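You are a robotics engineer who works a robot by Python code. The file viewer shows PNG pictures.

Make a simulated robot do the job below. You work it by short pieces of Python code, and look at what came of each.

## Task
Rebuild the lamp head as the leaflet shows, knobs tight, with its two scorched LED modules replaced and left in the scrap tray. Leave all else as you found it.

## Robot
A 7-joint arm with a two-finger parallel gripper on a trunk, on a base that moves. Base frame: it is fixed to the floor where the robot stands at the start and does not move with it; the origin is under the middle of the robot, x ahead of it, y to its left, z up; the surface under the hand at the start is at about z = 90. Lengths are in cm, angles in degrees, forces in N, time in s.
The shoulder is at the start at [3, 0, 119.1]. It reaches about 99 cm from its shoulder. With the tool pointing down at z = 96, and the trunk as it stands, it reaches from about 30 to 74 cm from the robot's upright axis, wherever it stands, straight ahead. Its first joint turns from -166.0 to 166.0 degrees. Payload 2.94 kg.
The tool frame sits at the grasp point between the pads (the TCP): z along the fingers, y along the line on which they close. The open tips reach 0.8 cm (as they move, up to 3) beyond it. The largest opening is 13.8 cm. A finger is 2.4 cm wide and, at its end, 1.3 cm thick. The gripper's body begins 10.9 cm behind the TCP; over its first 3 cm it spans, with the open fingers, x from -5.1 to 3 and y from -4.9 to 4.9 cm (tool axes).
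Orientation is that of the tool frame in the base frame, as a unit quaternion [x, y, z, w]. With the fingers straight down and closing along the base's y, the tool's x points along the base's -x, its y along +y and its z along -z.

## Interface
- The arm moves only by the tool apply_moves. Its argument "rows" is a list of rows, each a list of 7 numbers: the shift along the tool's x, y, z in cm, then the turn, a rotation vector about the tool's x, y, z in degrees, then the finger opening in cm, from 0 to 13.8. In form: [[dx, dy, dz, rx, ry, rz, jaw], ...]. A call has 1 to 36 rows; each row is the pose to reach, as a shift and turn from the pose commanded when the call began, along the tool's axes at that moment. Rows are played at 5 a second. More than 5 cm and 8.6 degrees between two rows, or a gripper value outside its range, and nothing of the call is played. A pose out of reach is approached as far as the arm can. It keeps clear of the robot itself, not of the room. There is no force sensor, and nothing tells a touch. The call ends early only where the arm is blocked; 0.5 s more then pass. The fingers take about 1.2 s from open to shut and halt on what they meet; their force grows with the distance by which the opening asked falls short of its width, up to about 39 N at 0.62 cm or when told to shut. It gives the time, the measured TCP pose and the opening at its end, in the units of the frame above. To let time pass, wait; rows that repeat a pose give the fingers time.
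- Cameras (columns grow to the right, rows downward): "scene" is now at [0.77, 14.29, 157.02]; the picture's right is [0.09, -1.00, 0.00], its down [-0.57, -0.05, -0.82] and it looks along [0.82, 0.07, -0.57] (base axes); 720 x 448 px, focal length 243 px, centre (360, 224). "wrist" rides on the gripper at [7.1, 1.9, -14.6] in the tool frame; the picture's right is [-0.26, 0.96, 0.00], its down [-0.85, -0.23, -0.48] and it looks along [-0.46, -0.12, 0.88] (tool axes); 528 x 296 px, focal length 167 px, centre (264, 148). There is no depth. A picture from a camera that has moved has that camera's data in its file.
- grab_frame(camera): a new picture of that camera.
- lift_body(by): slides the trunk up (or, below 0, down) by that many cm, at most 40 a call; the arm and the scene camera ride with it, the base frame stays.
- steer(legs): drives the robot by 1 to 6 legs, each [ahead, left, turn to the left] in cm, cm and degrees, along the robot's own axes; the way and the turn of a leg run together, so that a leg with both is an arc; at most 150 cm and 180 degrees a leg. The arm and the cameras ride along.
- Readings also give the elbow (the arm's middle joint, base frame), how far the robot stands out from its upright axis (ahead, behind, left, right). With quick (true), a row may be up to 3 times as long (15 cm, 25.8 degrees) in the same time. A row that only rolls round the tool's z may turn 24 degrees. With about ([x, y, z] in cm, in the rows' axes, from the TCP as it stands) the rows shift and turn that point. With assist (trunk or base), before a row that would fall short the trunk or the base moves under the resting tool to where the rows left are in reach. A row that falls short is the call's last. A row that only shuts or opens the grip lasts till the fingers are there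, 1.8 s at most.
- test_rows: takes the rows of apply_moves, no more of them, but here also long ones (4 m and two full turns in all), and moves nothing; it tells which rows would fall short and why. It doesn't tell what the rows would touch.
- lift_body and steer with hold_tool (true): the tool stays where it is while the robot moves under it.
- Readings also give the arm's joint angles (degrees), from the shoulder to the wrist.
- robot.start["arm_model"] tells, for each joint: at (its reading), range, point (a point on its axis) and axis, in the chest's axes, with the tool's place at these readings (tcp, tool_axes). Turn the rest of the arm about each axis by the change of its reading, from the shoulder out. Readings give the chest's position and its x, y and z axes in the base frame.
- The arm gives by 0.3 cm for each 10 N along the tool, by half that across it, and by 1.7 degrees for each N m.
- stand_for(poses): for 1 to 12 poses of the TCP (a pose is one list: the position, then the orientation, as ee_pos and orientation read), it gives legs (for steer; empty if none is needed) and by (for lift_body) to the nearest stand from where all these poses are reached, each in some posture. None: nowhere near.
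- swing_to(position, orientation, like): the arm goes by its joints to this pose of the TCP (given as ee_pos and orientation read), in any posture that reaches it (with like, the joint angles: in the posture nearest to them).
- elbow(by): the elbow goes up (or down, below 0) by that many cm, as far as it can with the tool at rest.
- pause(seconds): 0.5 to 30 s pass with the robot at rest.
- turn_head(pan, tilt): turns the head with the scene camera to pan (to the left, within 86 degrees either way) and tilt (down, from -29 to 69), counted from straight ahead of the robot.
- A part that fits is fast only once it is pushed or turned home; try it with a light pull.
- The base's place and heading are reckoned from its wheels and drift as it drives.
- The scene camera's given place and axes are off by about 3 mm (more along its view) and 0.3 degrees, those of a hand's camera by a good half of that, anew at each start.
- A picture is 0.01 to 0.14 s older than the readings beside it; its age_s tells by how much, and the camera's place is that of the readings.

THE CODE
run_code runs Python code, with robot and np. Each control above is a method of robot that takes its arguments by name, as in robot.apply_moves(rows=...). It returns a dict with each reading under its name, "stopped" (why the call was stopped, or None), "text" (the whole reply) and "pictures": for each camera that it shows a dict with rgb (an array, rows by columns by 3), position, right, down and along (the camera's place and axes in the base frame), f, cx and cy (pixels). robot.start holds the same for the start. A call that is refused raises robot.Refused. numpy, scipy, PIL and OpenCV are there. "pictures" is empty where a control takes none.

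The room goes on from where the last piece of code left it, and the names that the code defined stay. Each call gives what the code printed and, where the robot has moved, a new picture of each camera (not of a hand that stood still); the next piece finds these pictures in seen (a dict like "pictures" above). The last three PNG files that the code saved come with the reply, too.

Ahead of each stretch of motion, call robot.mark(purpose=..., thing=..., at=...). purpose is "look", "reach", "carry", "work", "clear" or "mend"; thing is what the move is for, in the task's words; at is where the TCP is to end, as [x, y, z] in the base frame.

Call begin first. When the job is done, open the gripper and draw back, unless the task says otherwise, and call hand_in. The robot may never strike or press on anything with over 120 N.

Request:
begin()

```text
The code runs in /workdir/runs/start0.
clock: 0.0
ee_pos: [34.58, -7.56, 122.89]
orientation: [0.0, 1.0, 0.0, 0.0]
width: 13.81
joint angles: [-12.7, -10.1, -22.8, 113.1, -4.0, 76.2, -8.8]
elbow: [0.06, -1.98, 154.83]
trunk travel left (down, up): [-41.1, 4.2]
robot x, y, heading: [-0.2, -0.26, 0.1]
stands out: [39.6, 28.3, 28.3, 28.3]
chest position: [0.09, -0.05, 119.15]
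chest axes: [[1.0, 0.0, 0.0], [0.0, 1.0, 0.0], [0.0, 0.0, 1.0]]
head pan, tilt: [5.2, 35.0]
at 0 s; pictures: scene, wrist
```

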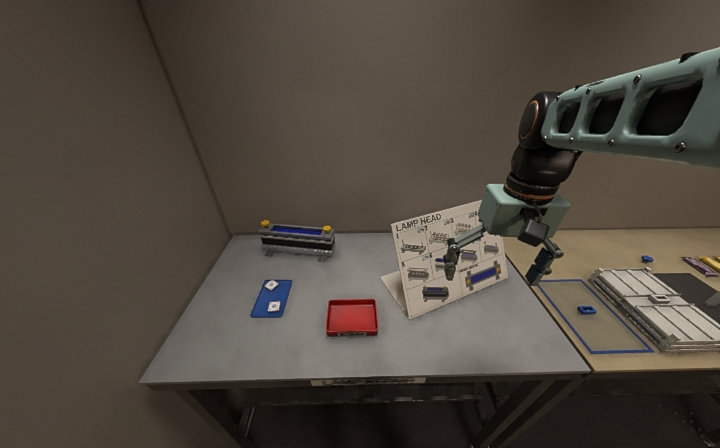

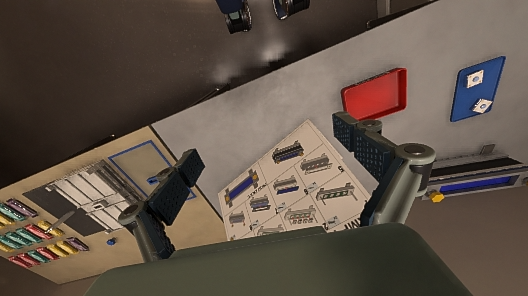

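```python
from PIL import Image
import cv2, json
print(robot.start.keys())
print(robot.start['arm_model'])
def save_crop(pic, box, s, name):
    im = Image.fromarray(pic['rgb'] if isinstance(pic,dict) else pic).crop(box)
    im = im.resize((int(im.width*s), int(im.height*s)), Image.BICUBIC)
    im.save(name)
P = robot.start['pictures']
print({k:v for k,v in P['scene'].items() if k!='rgb'})
print({k:v for k,v in P['wrist'].items() if k!='rgb'})
save_crop(P['scene'], (230,200,400,350), 7, 'a.png')
save_crop(P['scene'], (370,190,530,330), 7, 'b.png')
save_crop(P['wrist'], (200,100,400,250), 6, 'c.png')
```

```text
dict_keys(['stopped', 'text', 'clock', 'ee_pos', 'orientation', 'width', 'joint angles', 'elbow', 'trunk travel left (down, up)', 'robot x, y, heading', 'stands out', 'chest position', 'chest axes', 'head pan, tilt', 'pictures', 'arm_model'])
{'at': [-12.74, -10.07, -22.81, 113.09, -4.0, 76.24, -8.8], 'range': [[-164.0, 164.0], [-84.0, 118.0], [-147.0, 147.0], [2.0, 147.0], [-164.0, 164.0], [-115.0, 115.0], [-172.0, 172.0]], 'point': [[3.0, 0.0, -14.0], [3.0, 0.0, 0.0], [1.16, -0.42, 10.63], [0.18, -2.0, 36.0], [11.7, -4.02, 36.65], [34.54, -7.56, 30.98], [34.54, -7.56, 23.98]], 'axis': [[0.0, 0.0, -1.0], [-0.2205, 0.9754, 0.0], [-0.1706, -0.0386, 0.9846], [0.1691, 0.9833, 0.0678], [0.9598, -0.1487, -0.2379], [0.1531, 0.9882, 0.0], [-0.0001, 0.0, -1.0]], 'slides': [False, False, False, False, False, False, False], 'tcp': [34.54, -7.56, 3.78], 'tool_axes': [[-1.0, 0.0001, 0.0001], [0.0001, 1.0, 0.0], [-0.0001, 0.0, -1.0]]}
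{'position': array([  0.77,  14.29, 157.02]), 'right': array([ 0.0898, -0.996 ,  0.    ]), 'down': array([-0.5709, -0.0515, -0.8194]), 'along': array([ 0.8161,  0.0736, -0.5732]), 'f': 243.4, 'cx': 360.0, 'cy': 224.0, 'age_s': 0.039}
{'position': array([ 27.52,  -5.71, 137.54]), 'right': array([2.627e-01, 9.648e-01, 1.000e-04]), 'down': array([ 0.8488, -0.2311,  0.4755]), 'along': array([ 0.4588, -0.1247, -0.8797]), 'f': 167.0, 'cx': 264.0, 'cy': 148.0, 'age_s': 0.042}
at 0 s; pictures: a.png, b.png, c.png
```

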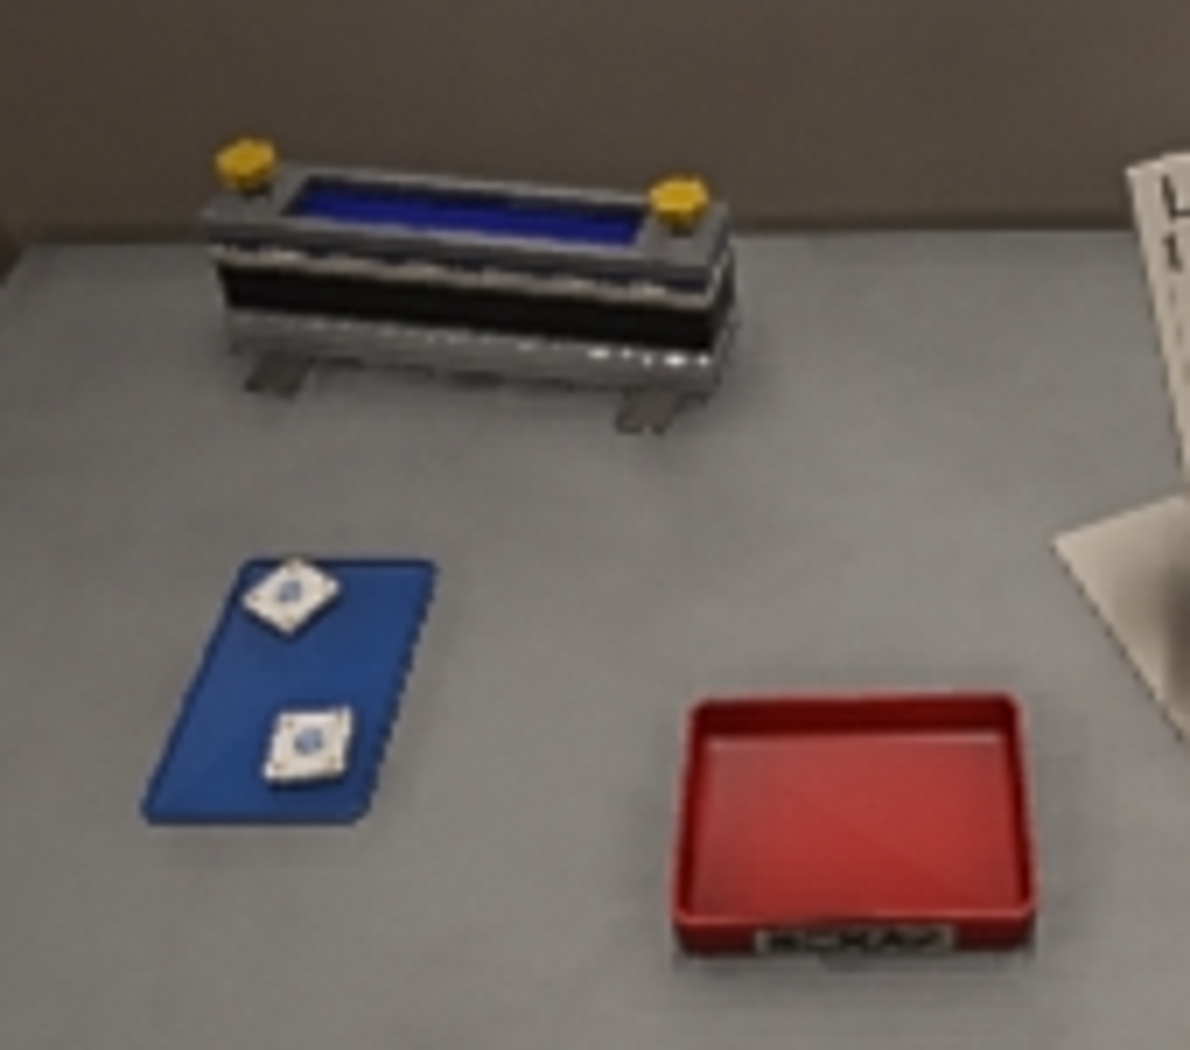

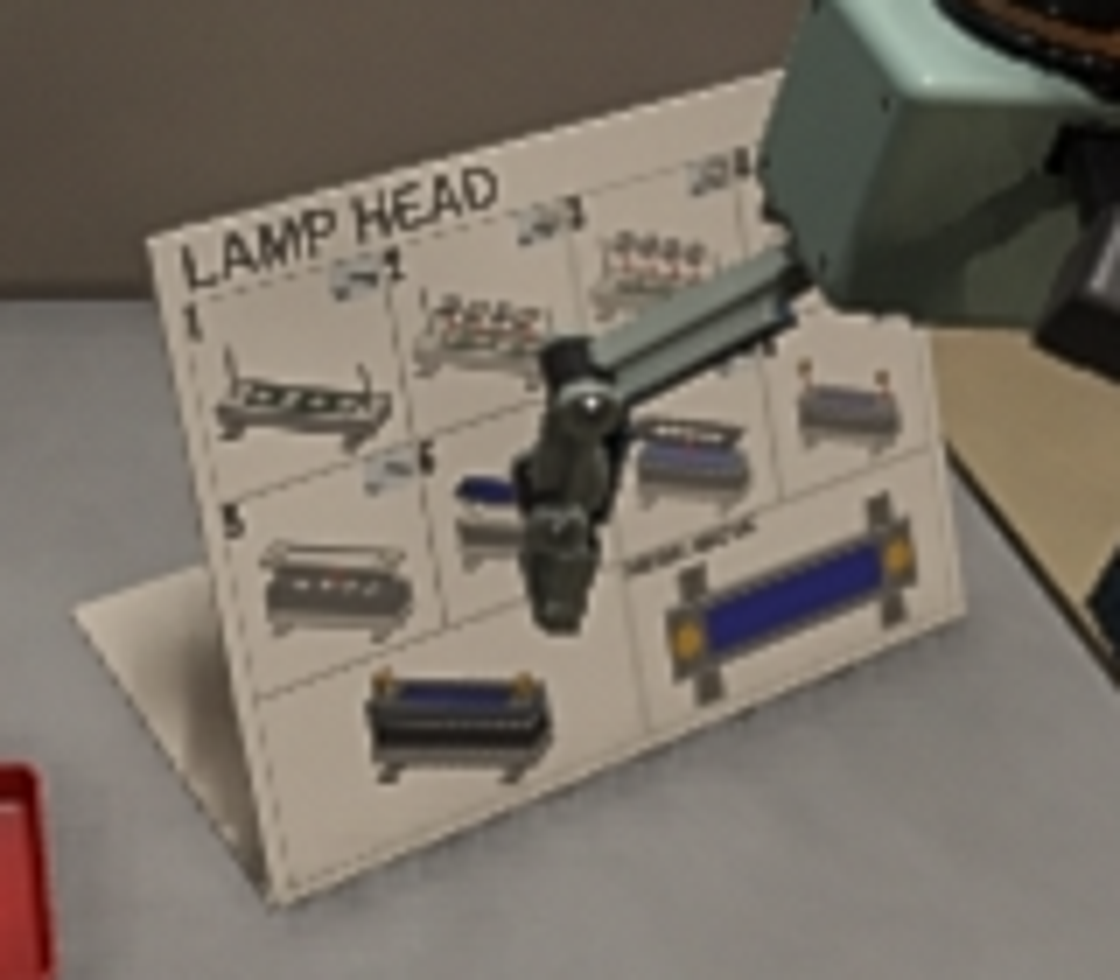

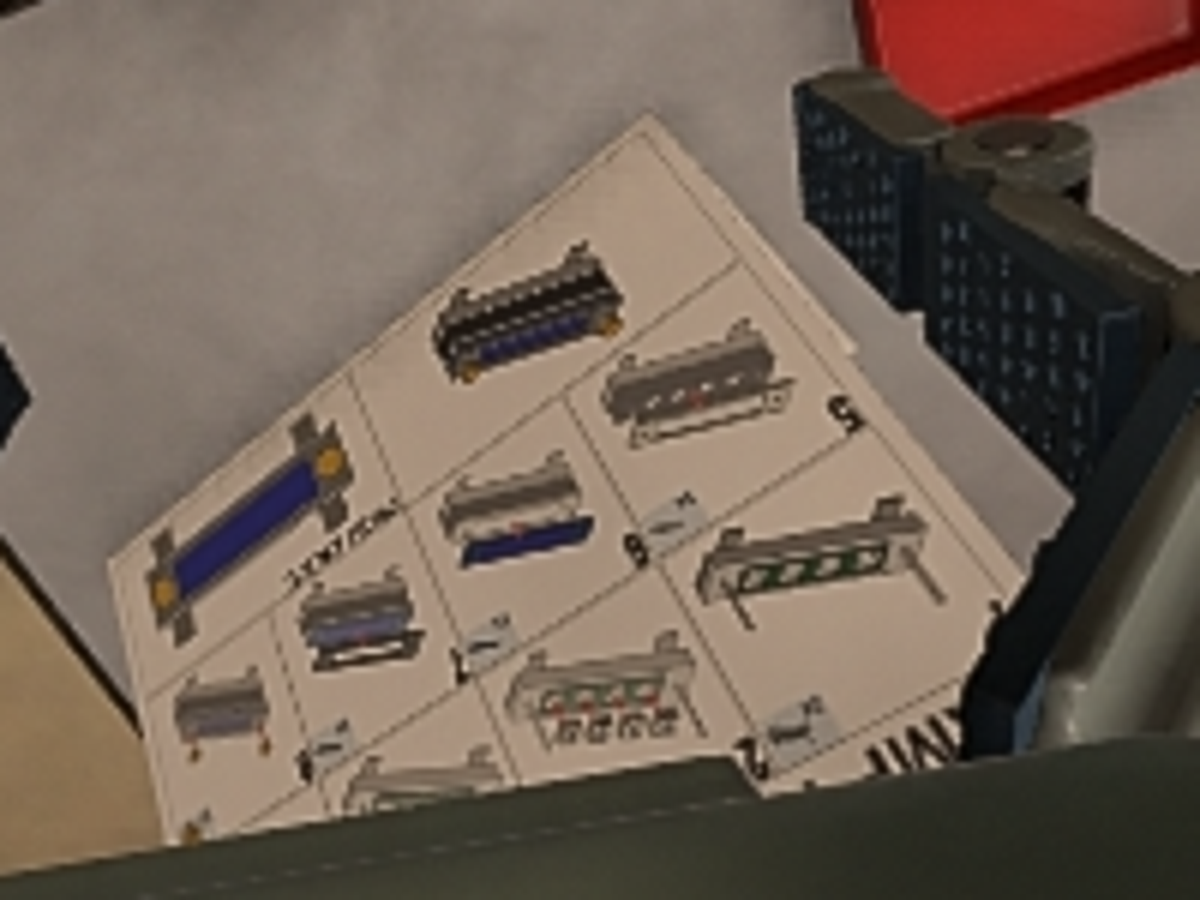

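```python
from scipy.spatial.transform import Rotation as R, Slerp
np.set_printoptions(precision=2, suppress=True, linewidth=160)
def ray(pic,u,v):
    d = np.array(pic['along'])+ (u-pic['cx'])/pic['f']*np.array(pic['right']) + (v-pic['cy'])/pic['f']*np.array(pic['down'])
    return np.array(pic['position'],float), d/np.linalg.norm(d)
def onz(pic,u,v,z):
    o,d = ray(pic,u,v); return o+d*(z-o[2])/d[2]
def proj(pic,p):
    q=np.array(p,float)-pic['position']
    z=q@pic['along']
    return np.stack([pic['cx']+pic['f']*(q@pic['right'])/z, pic['cy']+pic['f']*(q@pic['down'])/z],-1)
def tri(obs):
    A=np.zeros((3,3));b=np.zeros(3)
    for pic,u,v in obs:
        o,d=ray(pic,u,v); M=np.eye(3)-np.outer(d,d); A+=M;b+=M@o
    p=np.linalg.solve(A,b)
    return p,[np.round(proj(pic,p)-[u,v],1) for pic,u,v in obs]
S0,W0=P['scene'],P['wrist']
for n,(u,v) in dict(tFL=(139,381),tFR=(590,372),tBL=(232,235),mat1=(250.5,317),mat2=(282,317),mat3=(292.5,280),mat4=(265,280),trayFL=(326.5,336.5),trayFR=(377.5,335.5),footL=(269,256),footR=(321.5,261.5),leafBL=(409.5,319.5),leafBR=(508,277.5),leafback=(380.5,277)).items():
    print(n,onz(S0,u,v,90))
print(tri([(S0,409.5,319.5),(W0,308,119)]))
print(tri([(S0,508,277.5),(W0,218,193)]))
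print('mod',tri([(S0,274,306.5),(W0,475,78.5)]))
print('mod',tri([(S0,271.5,285),(W0,482.5,106.5)]))
print('knob',tri([(S0,327,228.5),(W0,437.5,198)]))
save_crop(W0,(400,40,528,220),7,'a.png')
```

```text
tFL [23.05 71.76 90.  ]
tFR [ 35.41 -41.94  90.  ]
tBL [82.38 79.64 90.  ]
mat1 [42.93 52.25 90.  ]
mat2 [43.81 42.5  90.  ]
mat3 [58.83 44.03 90.  ]
mat4 [57.93 53.93 90.  ]
trayFL [38.78 27.45 90.  ]
trayFR [40.41 12.76 90.  ]
footL [70.4  57.52 90.  ]
footR [69.18 35.68 90.  ]
leafBL [46.49  3.12 90.  ]
leafBR [ 67.07 -34.05  90.  ]
leafback [63.13 12.37 90.  ]
(array([46.74,  2.91, 89.36]), [array([0.4, 0.6]), array([0.5, 0.4])])
(array([ 65.12, -33.01,  91.8 ]), [array([1. , 0.4]), array([0.9, 0.2])])
mod (array([46.56, 45.93, 90.9 ]), [array([0. , 0.3]), array([0.3, 0.3])])
mod (array([55.22, 50.24, 90.83]), [array([-0., -0.]), array([-0.,  0.])])
knob (array([ 75.86,  33.94, 101.36]), [array([-0. , -0.1]), array([-0.1, -0.1])])
at 0 s; pictures: a.png
```

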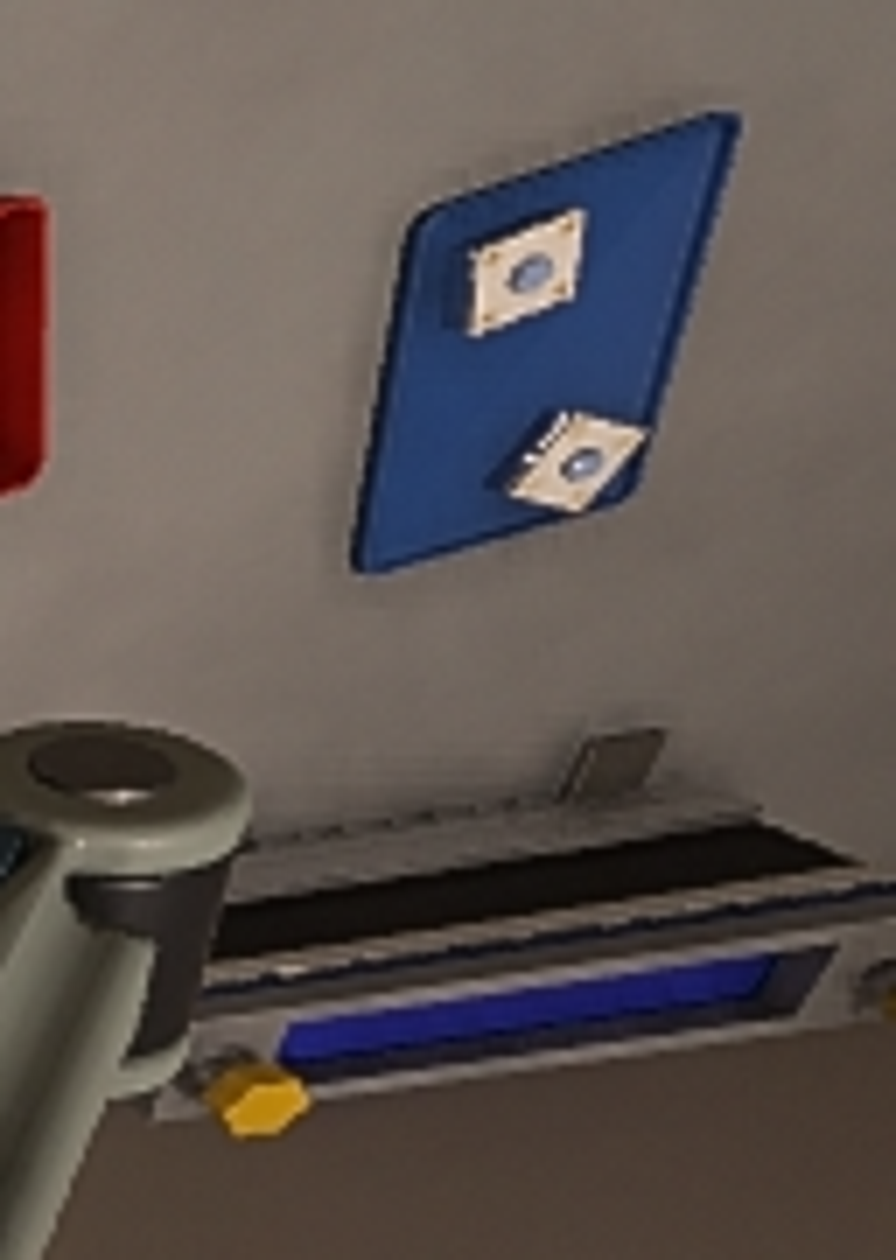

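```python
BL=np.array([46.6,3.0,90.]); BR=np.array([66.3,-33.6,90.])
ex=(BR-BL)/np.linalg.norm(BR-BL); eh=np.array([-ex[1],ex[0],0])
o,d=ray(S0,391,224); t=((BL-o)@ex)/(d@ex); TL=o+t*d
print(np.linalg.norm(BR-BL),TL,np.linalg.norm(TL-BL),np.degrees(np.arcsin((TL-BL)[2]/np.linalg.norm(TL-BL))))
ey=(TL-BL)/np.linalg.norm(TL-BL); nl=np.cross(ex,ey); print(ex,ey,nl)
# wrist camera in tool frame
Rt0=R.from_quat(robot.start['orientation']).as_matrix()
CAMP=Rt0.T@(W0['position']-np.array(robot.start['ee_pos']))
CAMR=Rt0.T@np.stack([W0['right'],W0['down'],W0['along']],1)
print(CAMP,CAMR)
def rect(pic,O,ax,ay,w,h,s,interp=cv2.INTER_CUBIC):
    # O top-left, ax to right, ay down
    xs,ys=np.meshgrid((np.arange(int(w*s))+.5)/s,(np.arange(int(h*s))+.5)/s)
    pts=np.array(O)+xs[...,None]*np.array(ax)+ys[...,None]*np.array(ay)
    uv=proj(pic,pts).astype(np.float32)-0.5
    return cv2.remap(pic['rgb'],uv[...,0],uv[...,1],interp)
Image.fromarray(rect(W0,TL-2*ex+2*ey,ex,-ey,46,34,26)).save('a.png')
Image.fromarray(rect(S0,TL-2*ex+2*ey,ex,-ey,46,34,26)).save('b.png')
```

```text
41.565009322746455 [ 60.44  10.45 115.69] 30.11593962448732 58.537037448077385
[ 0.47 -0.88  0.  ] [0.46 0.25 0.85] [-0.75 -0.4   0.52]
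[  7.06   1.85 -14.65] [[-0.26 -0.85 -0.46]
 [ 0.96 -0.23 -0.12]
 [-0.   -0.48  0.88]]
at 0 s; pictures: a.png, b.png
```

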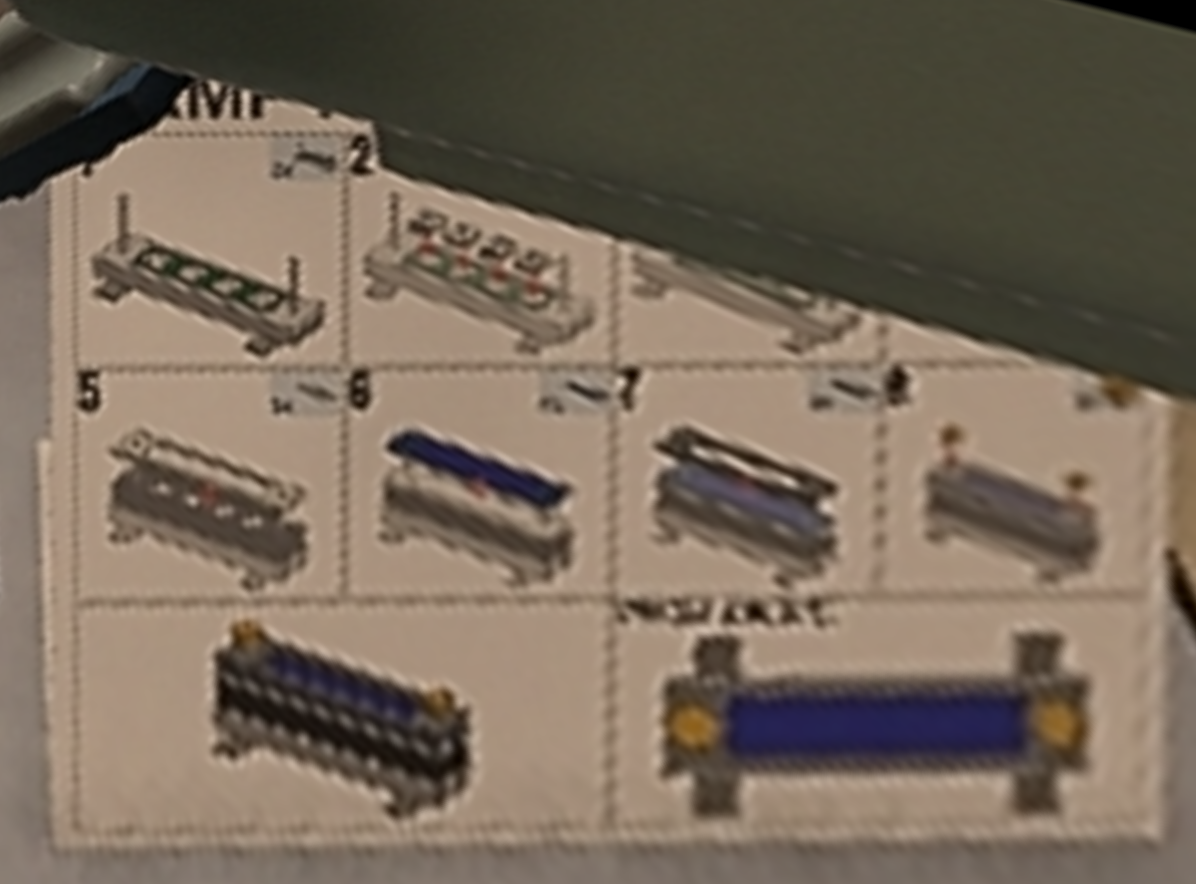

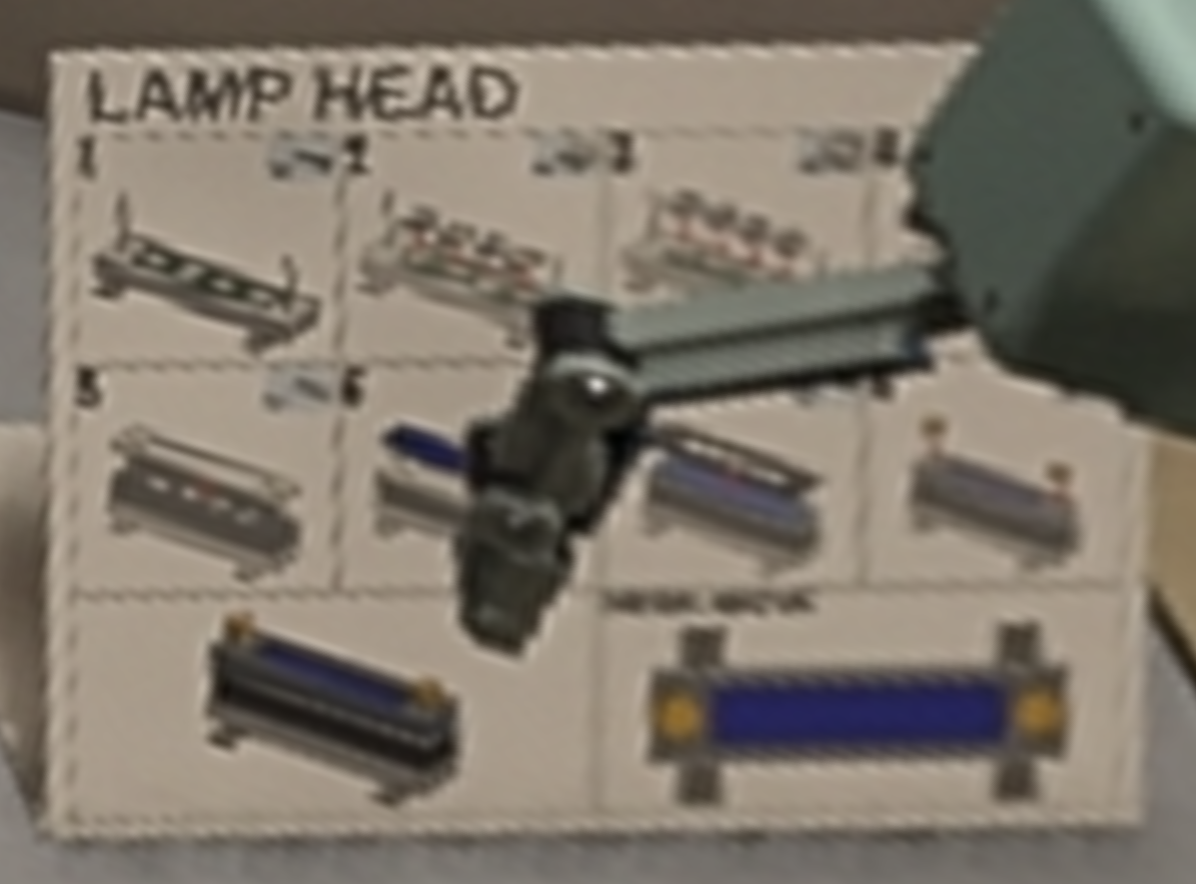

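```python
ST={'p':np.array(robot.start['ee_pos'],float),'R':R.from_quat(robot.start['orientation']),'j':13.8,'last':robot.start}
LOG=[]
def sync(r):
    ST['p']=np.array(r['ee_pos'],float); ST['R']=R.from_quat(r['orientation']); ST['last']=r
def show(r):
    print('t',r['clock'],'pos',r['ee_pos'],'w',r['width'],'stop',r['stopped'],'J',r['joint angles'])
    Rm=R.from_quat(r['orientation'])
    print('   err pos',np.array(r['ee_pos'])-ST['p'],'err rot',np.degrees((Rm*ST['R'].inv()).as_rotvec()))
def dense(wps,blend):
    # wps: list of (p,R,jaw,v) ; returns dense samples with rounded corners
    pts=[(ST['p'],ST['R'],ST['j'],wps[0][3])]+list(wps)
    n=len(pts)-1
    sl=Slerp(np.arange(n+1),R.concatenate([q[1] for q in pts]))
    Pp=np.array([q[0] for q in pts],float); Jj=np.array([q[2] for q in pts],float)
    L=np.linalg.norm(np.diff(Pp,axis=0),axis=1)
    s=np.linspace(0,n,n*200+1)
    pos=np.stack([np.interp(s,np.arange(n+1),Pp[:,k]) for k in range(3)],1)
    for i in range(1,n):
        b=blend[i-1] if hasattr(blend,'__len__') else blend
        if b<=0 or L[i-1]<1e-3 or L[i]<1e-3: continue
        a1=min(b/L[i-1],.5);a2=min(b/L[i],.5)
        A=Pp[i]+(Pp[i-1]-Pp[i])*a1;C=Pp[i]+(Pp[i+1]-Pp[i])*a2
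        m=(s>=i-a1)&(s<=i+a2)
        t=np.where(s[m]<i,(s[m]-(i-a1))/a1*.5,.5+(s[m]-i)/a2*.5)[:,None]
        pos[m]=(1-t)**2*A+2*t*(1-t)*Pp[i]+t**2*C
    v=np.array([q[3] for q in pts[1:]])[np.minimum(s.astype(int),n-1)]
    return pos,sl(s),np.interp(s,np.arange(n+1),Jj),v
def plan(wps,blend=3,wmax=7.5,acc=1.3):
    # v is cm per row
    pos,rot,jaw,v=dense(wps,blend)
    dp=np.linalg.norm(np.diff(pos,axis=0),axis=1)
    da=np.degrees((rot[1:]*rot[:-1].inv()).magnitude())
    ds=np.maximum(np.maximum(dp,da*4.4/wmax),1e-6)
    vm=np.minimum(4.4,np.where(dp>1e-6,v[:-1]*ds/np.maximum(dp,1e-9),4.4))
    vv=np.concatenate([[0.3],np.minimum(vm[1:],vm[:-1]),[0.15]])
    for i in range(len(ds)): vv[i+1]=min(vv[i+1],np.sqrt(vv[i]**2+2*acc*ds[i]))
    for i in range(len(ds)-1,-1,-1): vv[i]=min(vv[i],np.sqrt(vv[i+1]**2+2*acc*ds[i]))
    T=np.concatenate([[0],np.cumsum(2*ds/(vv[1:]+vv[:-1]))])
    N=max(1,int(np.ceil(T[-1])))
    ts=np.arange(1,N+1)/N*T[-1]
    f=np.interp(ts,T,np.arange(len(T)))
    idx=np.arange(len(T))
    sl=Slerp(idx,rot)
    return [(np.array([np.interp(x,idx,pos[:,k]) for k in range(3)]),sl(min(x,idx[-1])),float(np.interp(x,idx,jaw))) for x in f]
def torows(poses):
    Ri=ST['R'].inv()
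    return [[float(x) for x in list(Ri.apply(p-ST['p']))+list(np.degrees((Ri*Rr).as_rotvec()))+[min(13.8,max(0,j))]] for p,Rr,j in poses]
def play(poses,quiet=False,**kw):
    r=None
    while poses:
        ch,poses=poses[:36],poses[36:]
        r=robot.apply_moves(rows=torows(ch),**kw)
        ST['last']=r
        if r['stopped']:
            print('STOPPED',r['text']); ST['j']=ch[-1][2]; sync(r); break
        ST['p'],ST['R'],ST['j']=ch[-1][0].copy(),ch[-1][1],ch[-1][2]
    LOG.append(r)
    if not quiet: show(r)
    return r
def go(wps,blend=3,**kw):
    return play(plan([(np.array(p,float),Rr,j,v) for p,Rr,j,v in wps],blend),**kw)
def test(wps,blend=3):
    ps=plan([(np.array(p,float),Rr,j,v) for p,Rr,j,v in wps],blend)
    print(len(ps),'rows')
    st=max(1,int(np.ceil(len(ps)/36)))
    ps=ps[::-1][::st][::-1]
    print(robot.test_rows(rows=torows(ps))['text'])
def jaw(j,**kw):
    return play([(ST['p'],ST['R'],j)],**kw)
Rcam=np.stack([np.cross(ey,-nl),ey,-nl],1)
Rl=R.from_matrix(Rcam@CAMR.T)
cam=TL+20.8*ex-2.0*ey+22.5*nl
pl=cam-Rl.apply(CAMP)
print(pl,Rl.as_matrix())
test([(pl,Rl,6.5,4)])
```

```text
[ 64.48 -10.92 116.72] [[-0.61 -0.66  0.44]
 [-0.63  0.74  0.24]
 [-0.48 -0.13 -0.86]]
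11 rows
every row is in reach
at 0 s; pictures: scene, wrist
```

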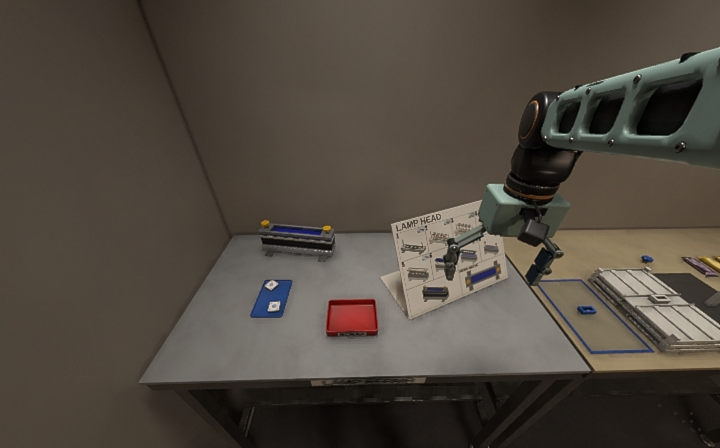

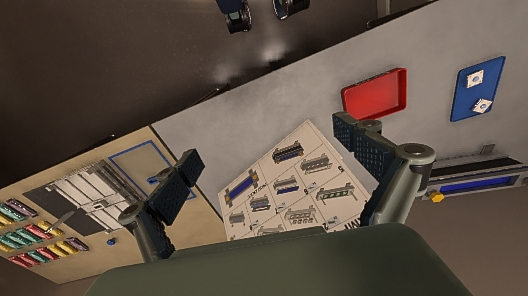

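```python
robot.mark(purpose='look',thing='leaflet',at=pl.tolist())
r=go([(pl,Rl,6.5,3.5)])
W1=r['pictures']['wrist']
im=rect(W1,TL-1*ex,ex,-ey,44,24,36)
Image.fromarray(im).save('a.png')
```

```text
t 3.2 pos [64.56, -10.87, 116.81] w 6.43 stop None J [6.6, 26.5, -17.8, 86.2, 38.7, 53.9, -84.4]
   err pos [0.08 0.05 0.09] err rot [-0.02  0.03  0.26]
Traceback (most recent call last):
  File "code5", line 4, in <module>
    W1=r['pictures']['wrist']
       ~~~~~~~~~~~~~^^^^^^^^^
KeyError: 'wrist'
at 3 s; pictures: scene, wrist
```

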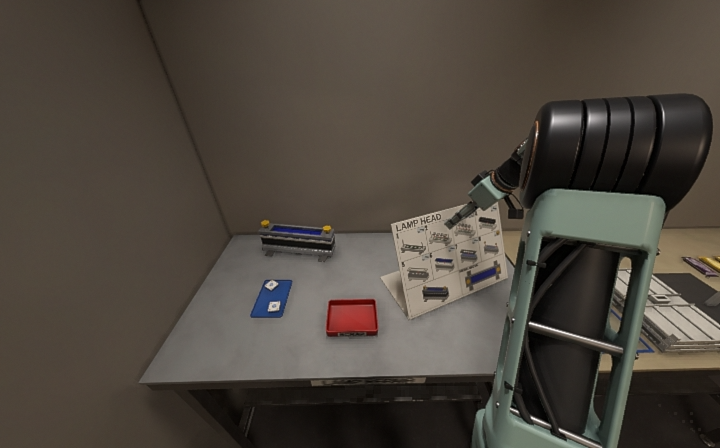

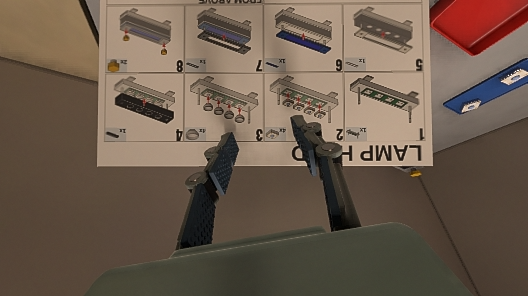

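```python
W1=seen['wrist'];S1=seen['scene']
im=Image.fromarray(W1['rgb']).rotate(180)
im.crop((528-435,296-150,528-262,296)).resize((173*8,150*8),Image.LANCZOS).save('a.png')
im.crop((528-268,296-150,528-95,296)).resize((173*8,150*8),Image.LANCZOS).save('b.png')
```

```text
at 3 s; pictures: a.png, b.png
```

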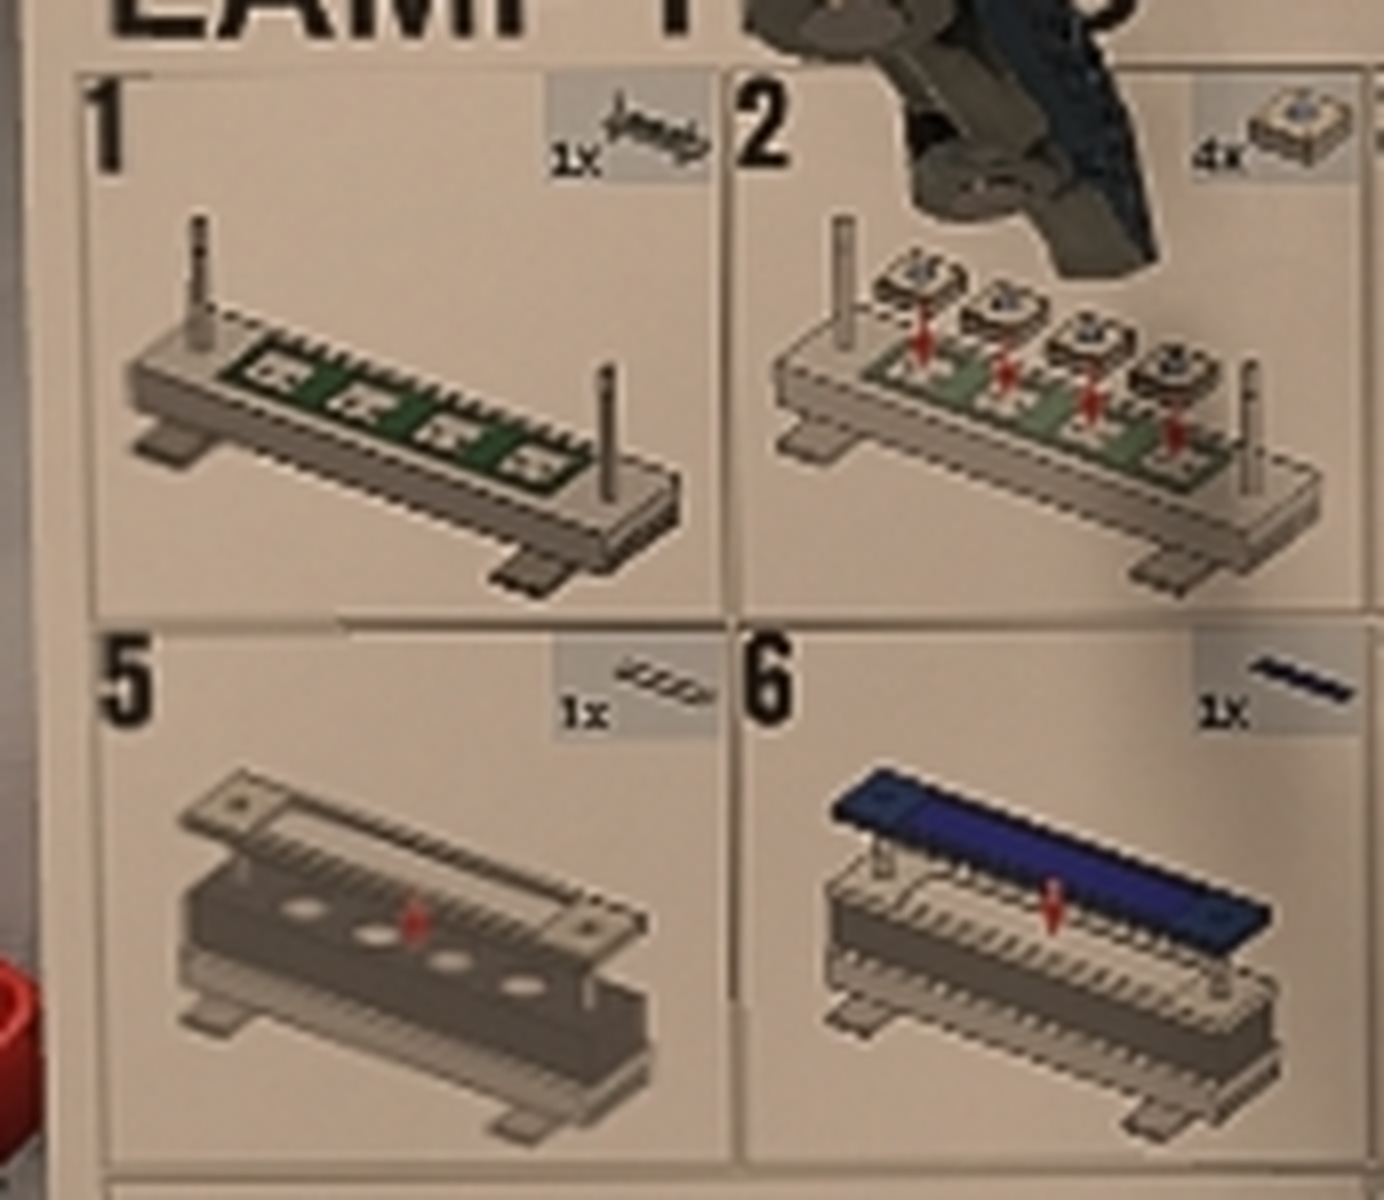

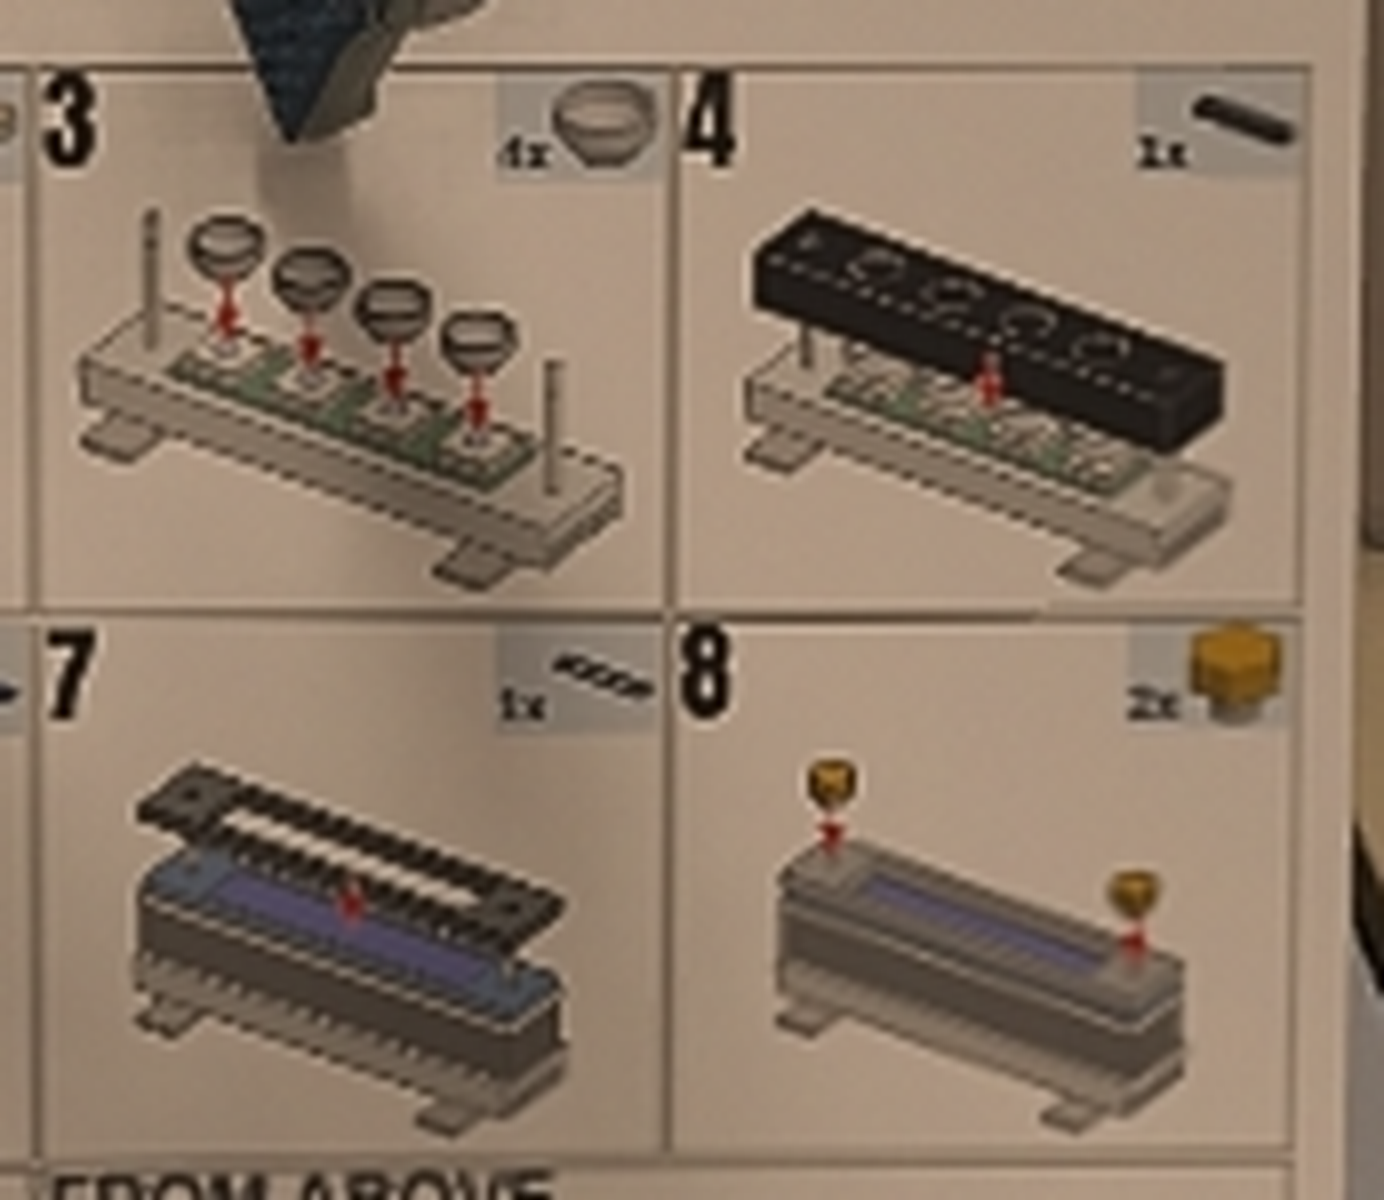

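```python
def gam(a,g=0.5): return (255*(a/255.)**g).astype(np.uint8)
save_crop(gam(W0['rgb']),(150,0,400,120),5,'a.png')
save_crop(gam(S0['rgb']),(100,340,620,448),3,'b.png')
for n,(u,v) in dict(w1=(238,31),w2=(290,16),).items(): print(n,onz(W0,u,v,0),onz(W0,u,v,10))
print(onz(W0,152,123,90),onz(W0,430,2,90))
Rd=R.from_quat([0,1,0,0])
def Rz(yaw): return R.from_euler('z',yaw,degrees=True)*Rd
print(robot.stand_for(poses=[[76,34,101,*Rz(0).as_quat()],[77,59,101,*Rz(0).as_quat()],[46,46,92,*Rz(0).as_quat()]]))
print(onz(S0,265,223.5,101.4),onz(S0,327,228.5,101.4))
```

```text
w1 [  7.47 -18.52   0.  ] [  8.93 -17.59  10.  ]
w2 [ 8.76 17.09  0.  ] [10.13 15.44 10.  ]
[ 35.3  -42.56  90.  ] [26.71 32.33 90.  ]
{'stopped': None, 'text': 'legs: None\nby: None', 'legs': None, 'by': None, 'pictures': {}}
[ 76.9  59.3 101.4] [ 75.77  33.92 101.4 ]
at 3 s; pictures: scene, wrist, a.png, b.png
```

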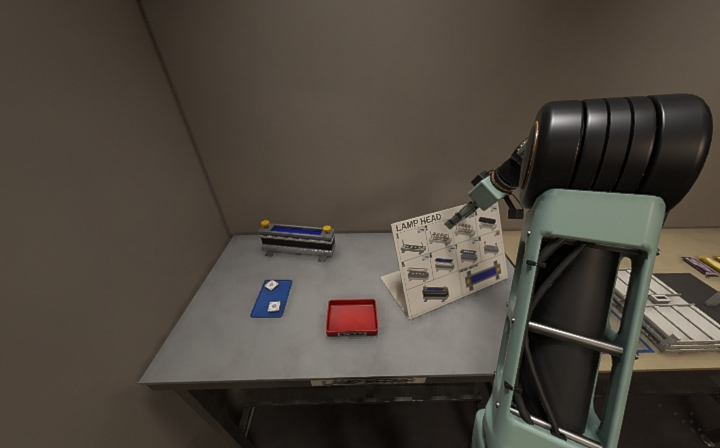

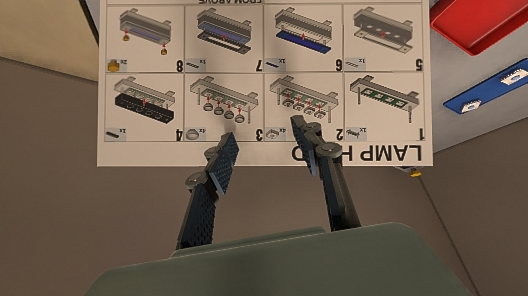

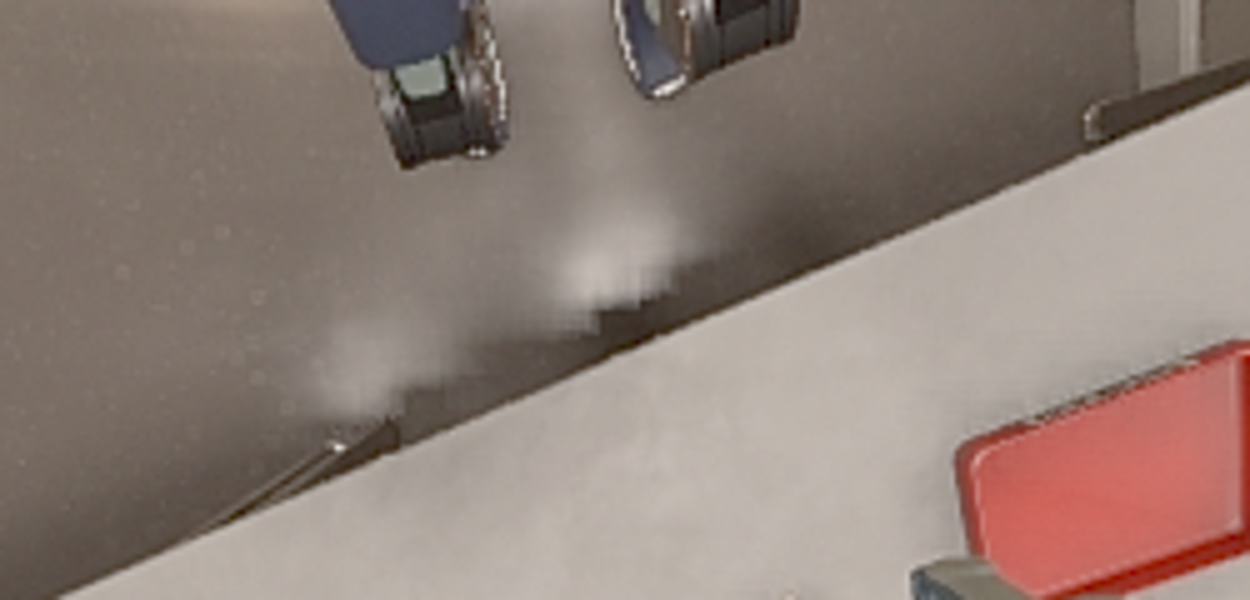

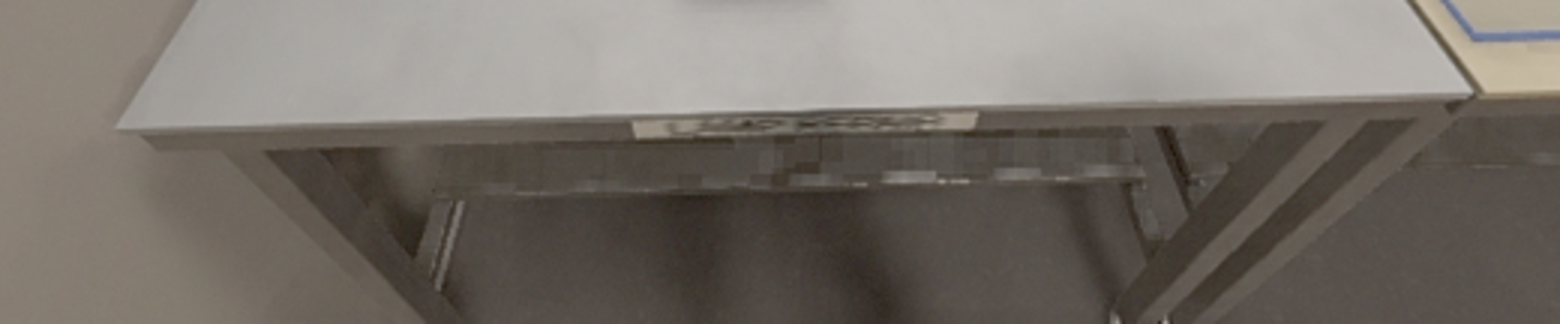

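```python
robot.mark(purpose='look',thing='room between robot and bench',at=pl.tolist())
r=robot.turn_head(pan=5,tilt=66)
print(r['text'])
S2=robot.grab_frame(camera='scene')['pictures']['scene']
print({k:v for k,v in S2.items() if k!='rgb'})
save_crop(gam(S2['rgb'],.6),(120,130,620,448),3,'a.png')
```

```text
clock: 4.6
ee_pos: [64.55, -10.89, 116.8]
orientation: [-0.36, 0.896, 0.03, 0.258]
width: 6.43
joint angles: [6.6, 26.5, -17.8, 86.2, 38.7, 54.0, -84.4]
elbow: [21.61, -3.2, 149.61]
trunk travel left (down, up): [-41.1, 4.2]
robot x, y, heading: [-0.2, -0.26, 0.1]
stands out: [69.4, 28.3, 28.3, 28.3]
chest position: [0.09, -0.05, 119.15]
chest axes: [[1.0, 0.0, 0.0], [0.0, 1.0, 0.0], [0.0, 0.0, 1.0]]
head pan, tilt: [4.9, 66.1]
{'position': array([ -2.09,  14.01, 152.91]), 'right': array([ 0.09, -1.  ,  0.  ]), 'down': array([-0.91, -0.08, -0.41]), 'along': array([ 0.4 ,  0.03, -0.91]), 'f': 243.4, 'cx': 360.0, 'cy': 224.0, 'age_s': 0.05}
at 5 s; pictures: scene, wrist, a.png
```

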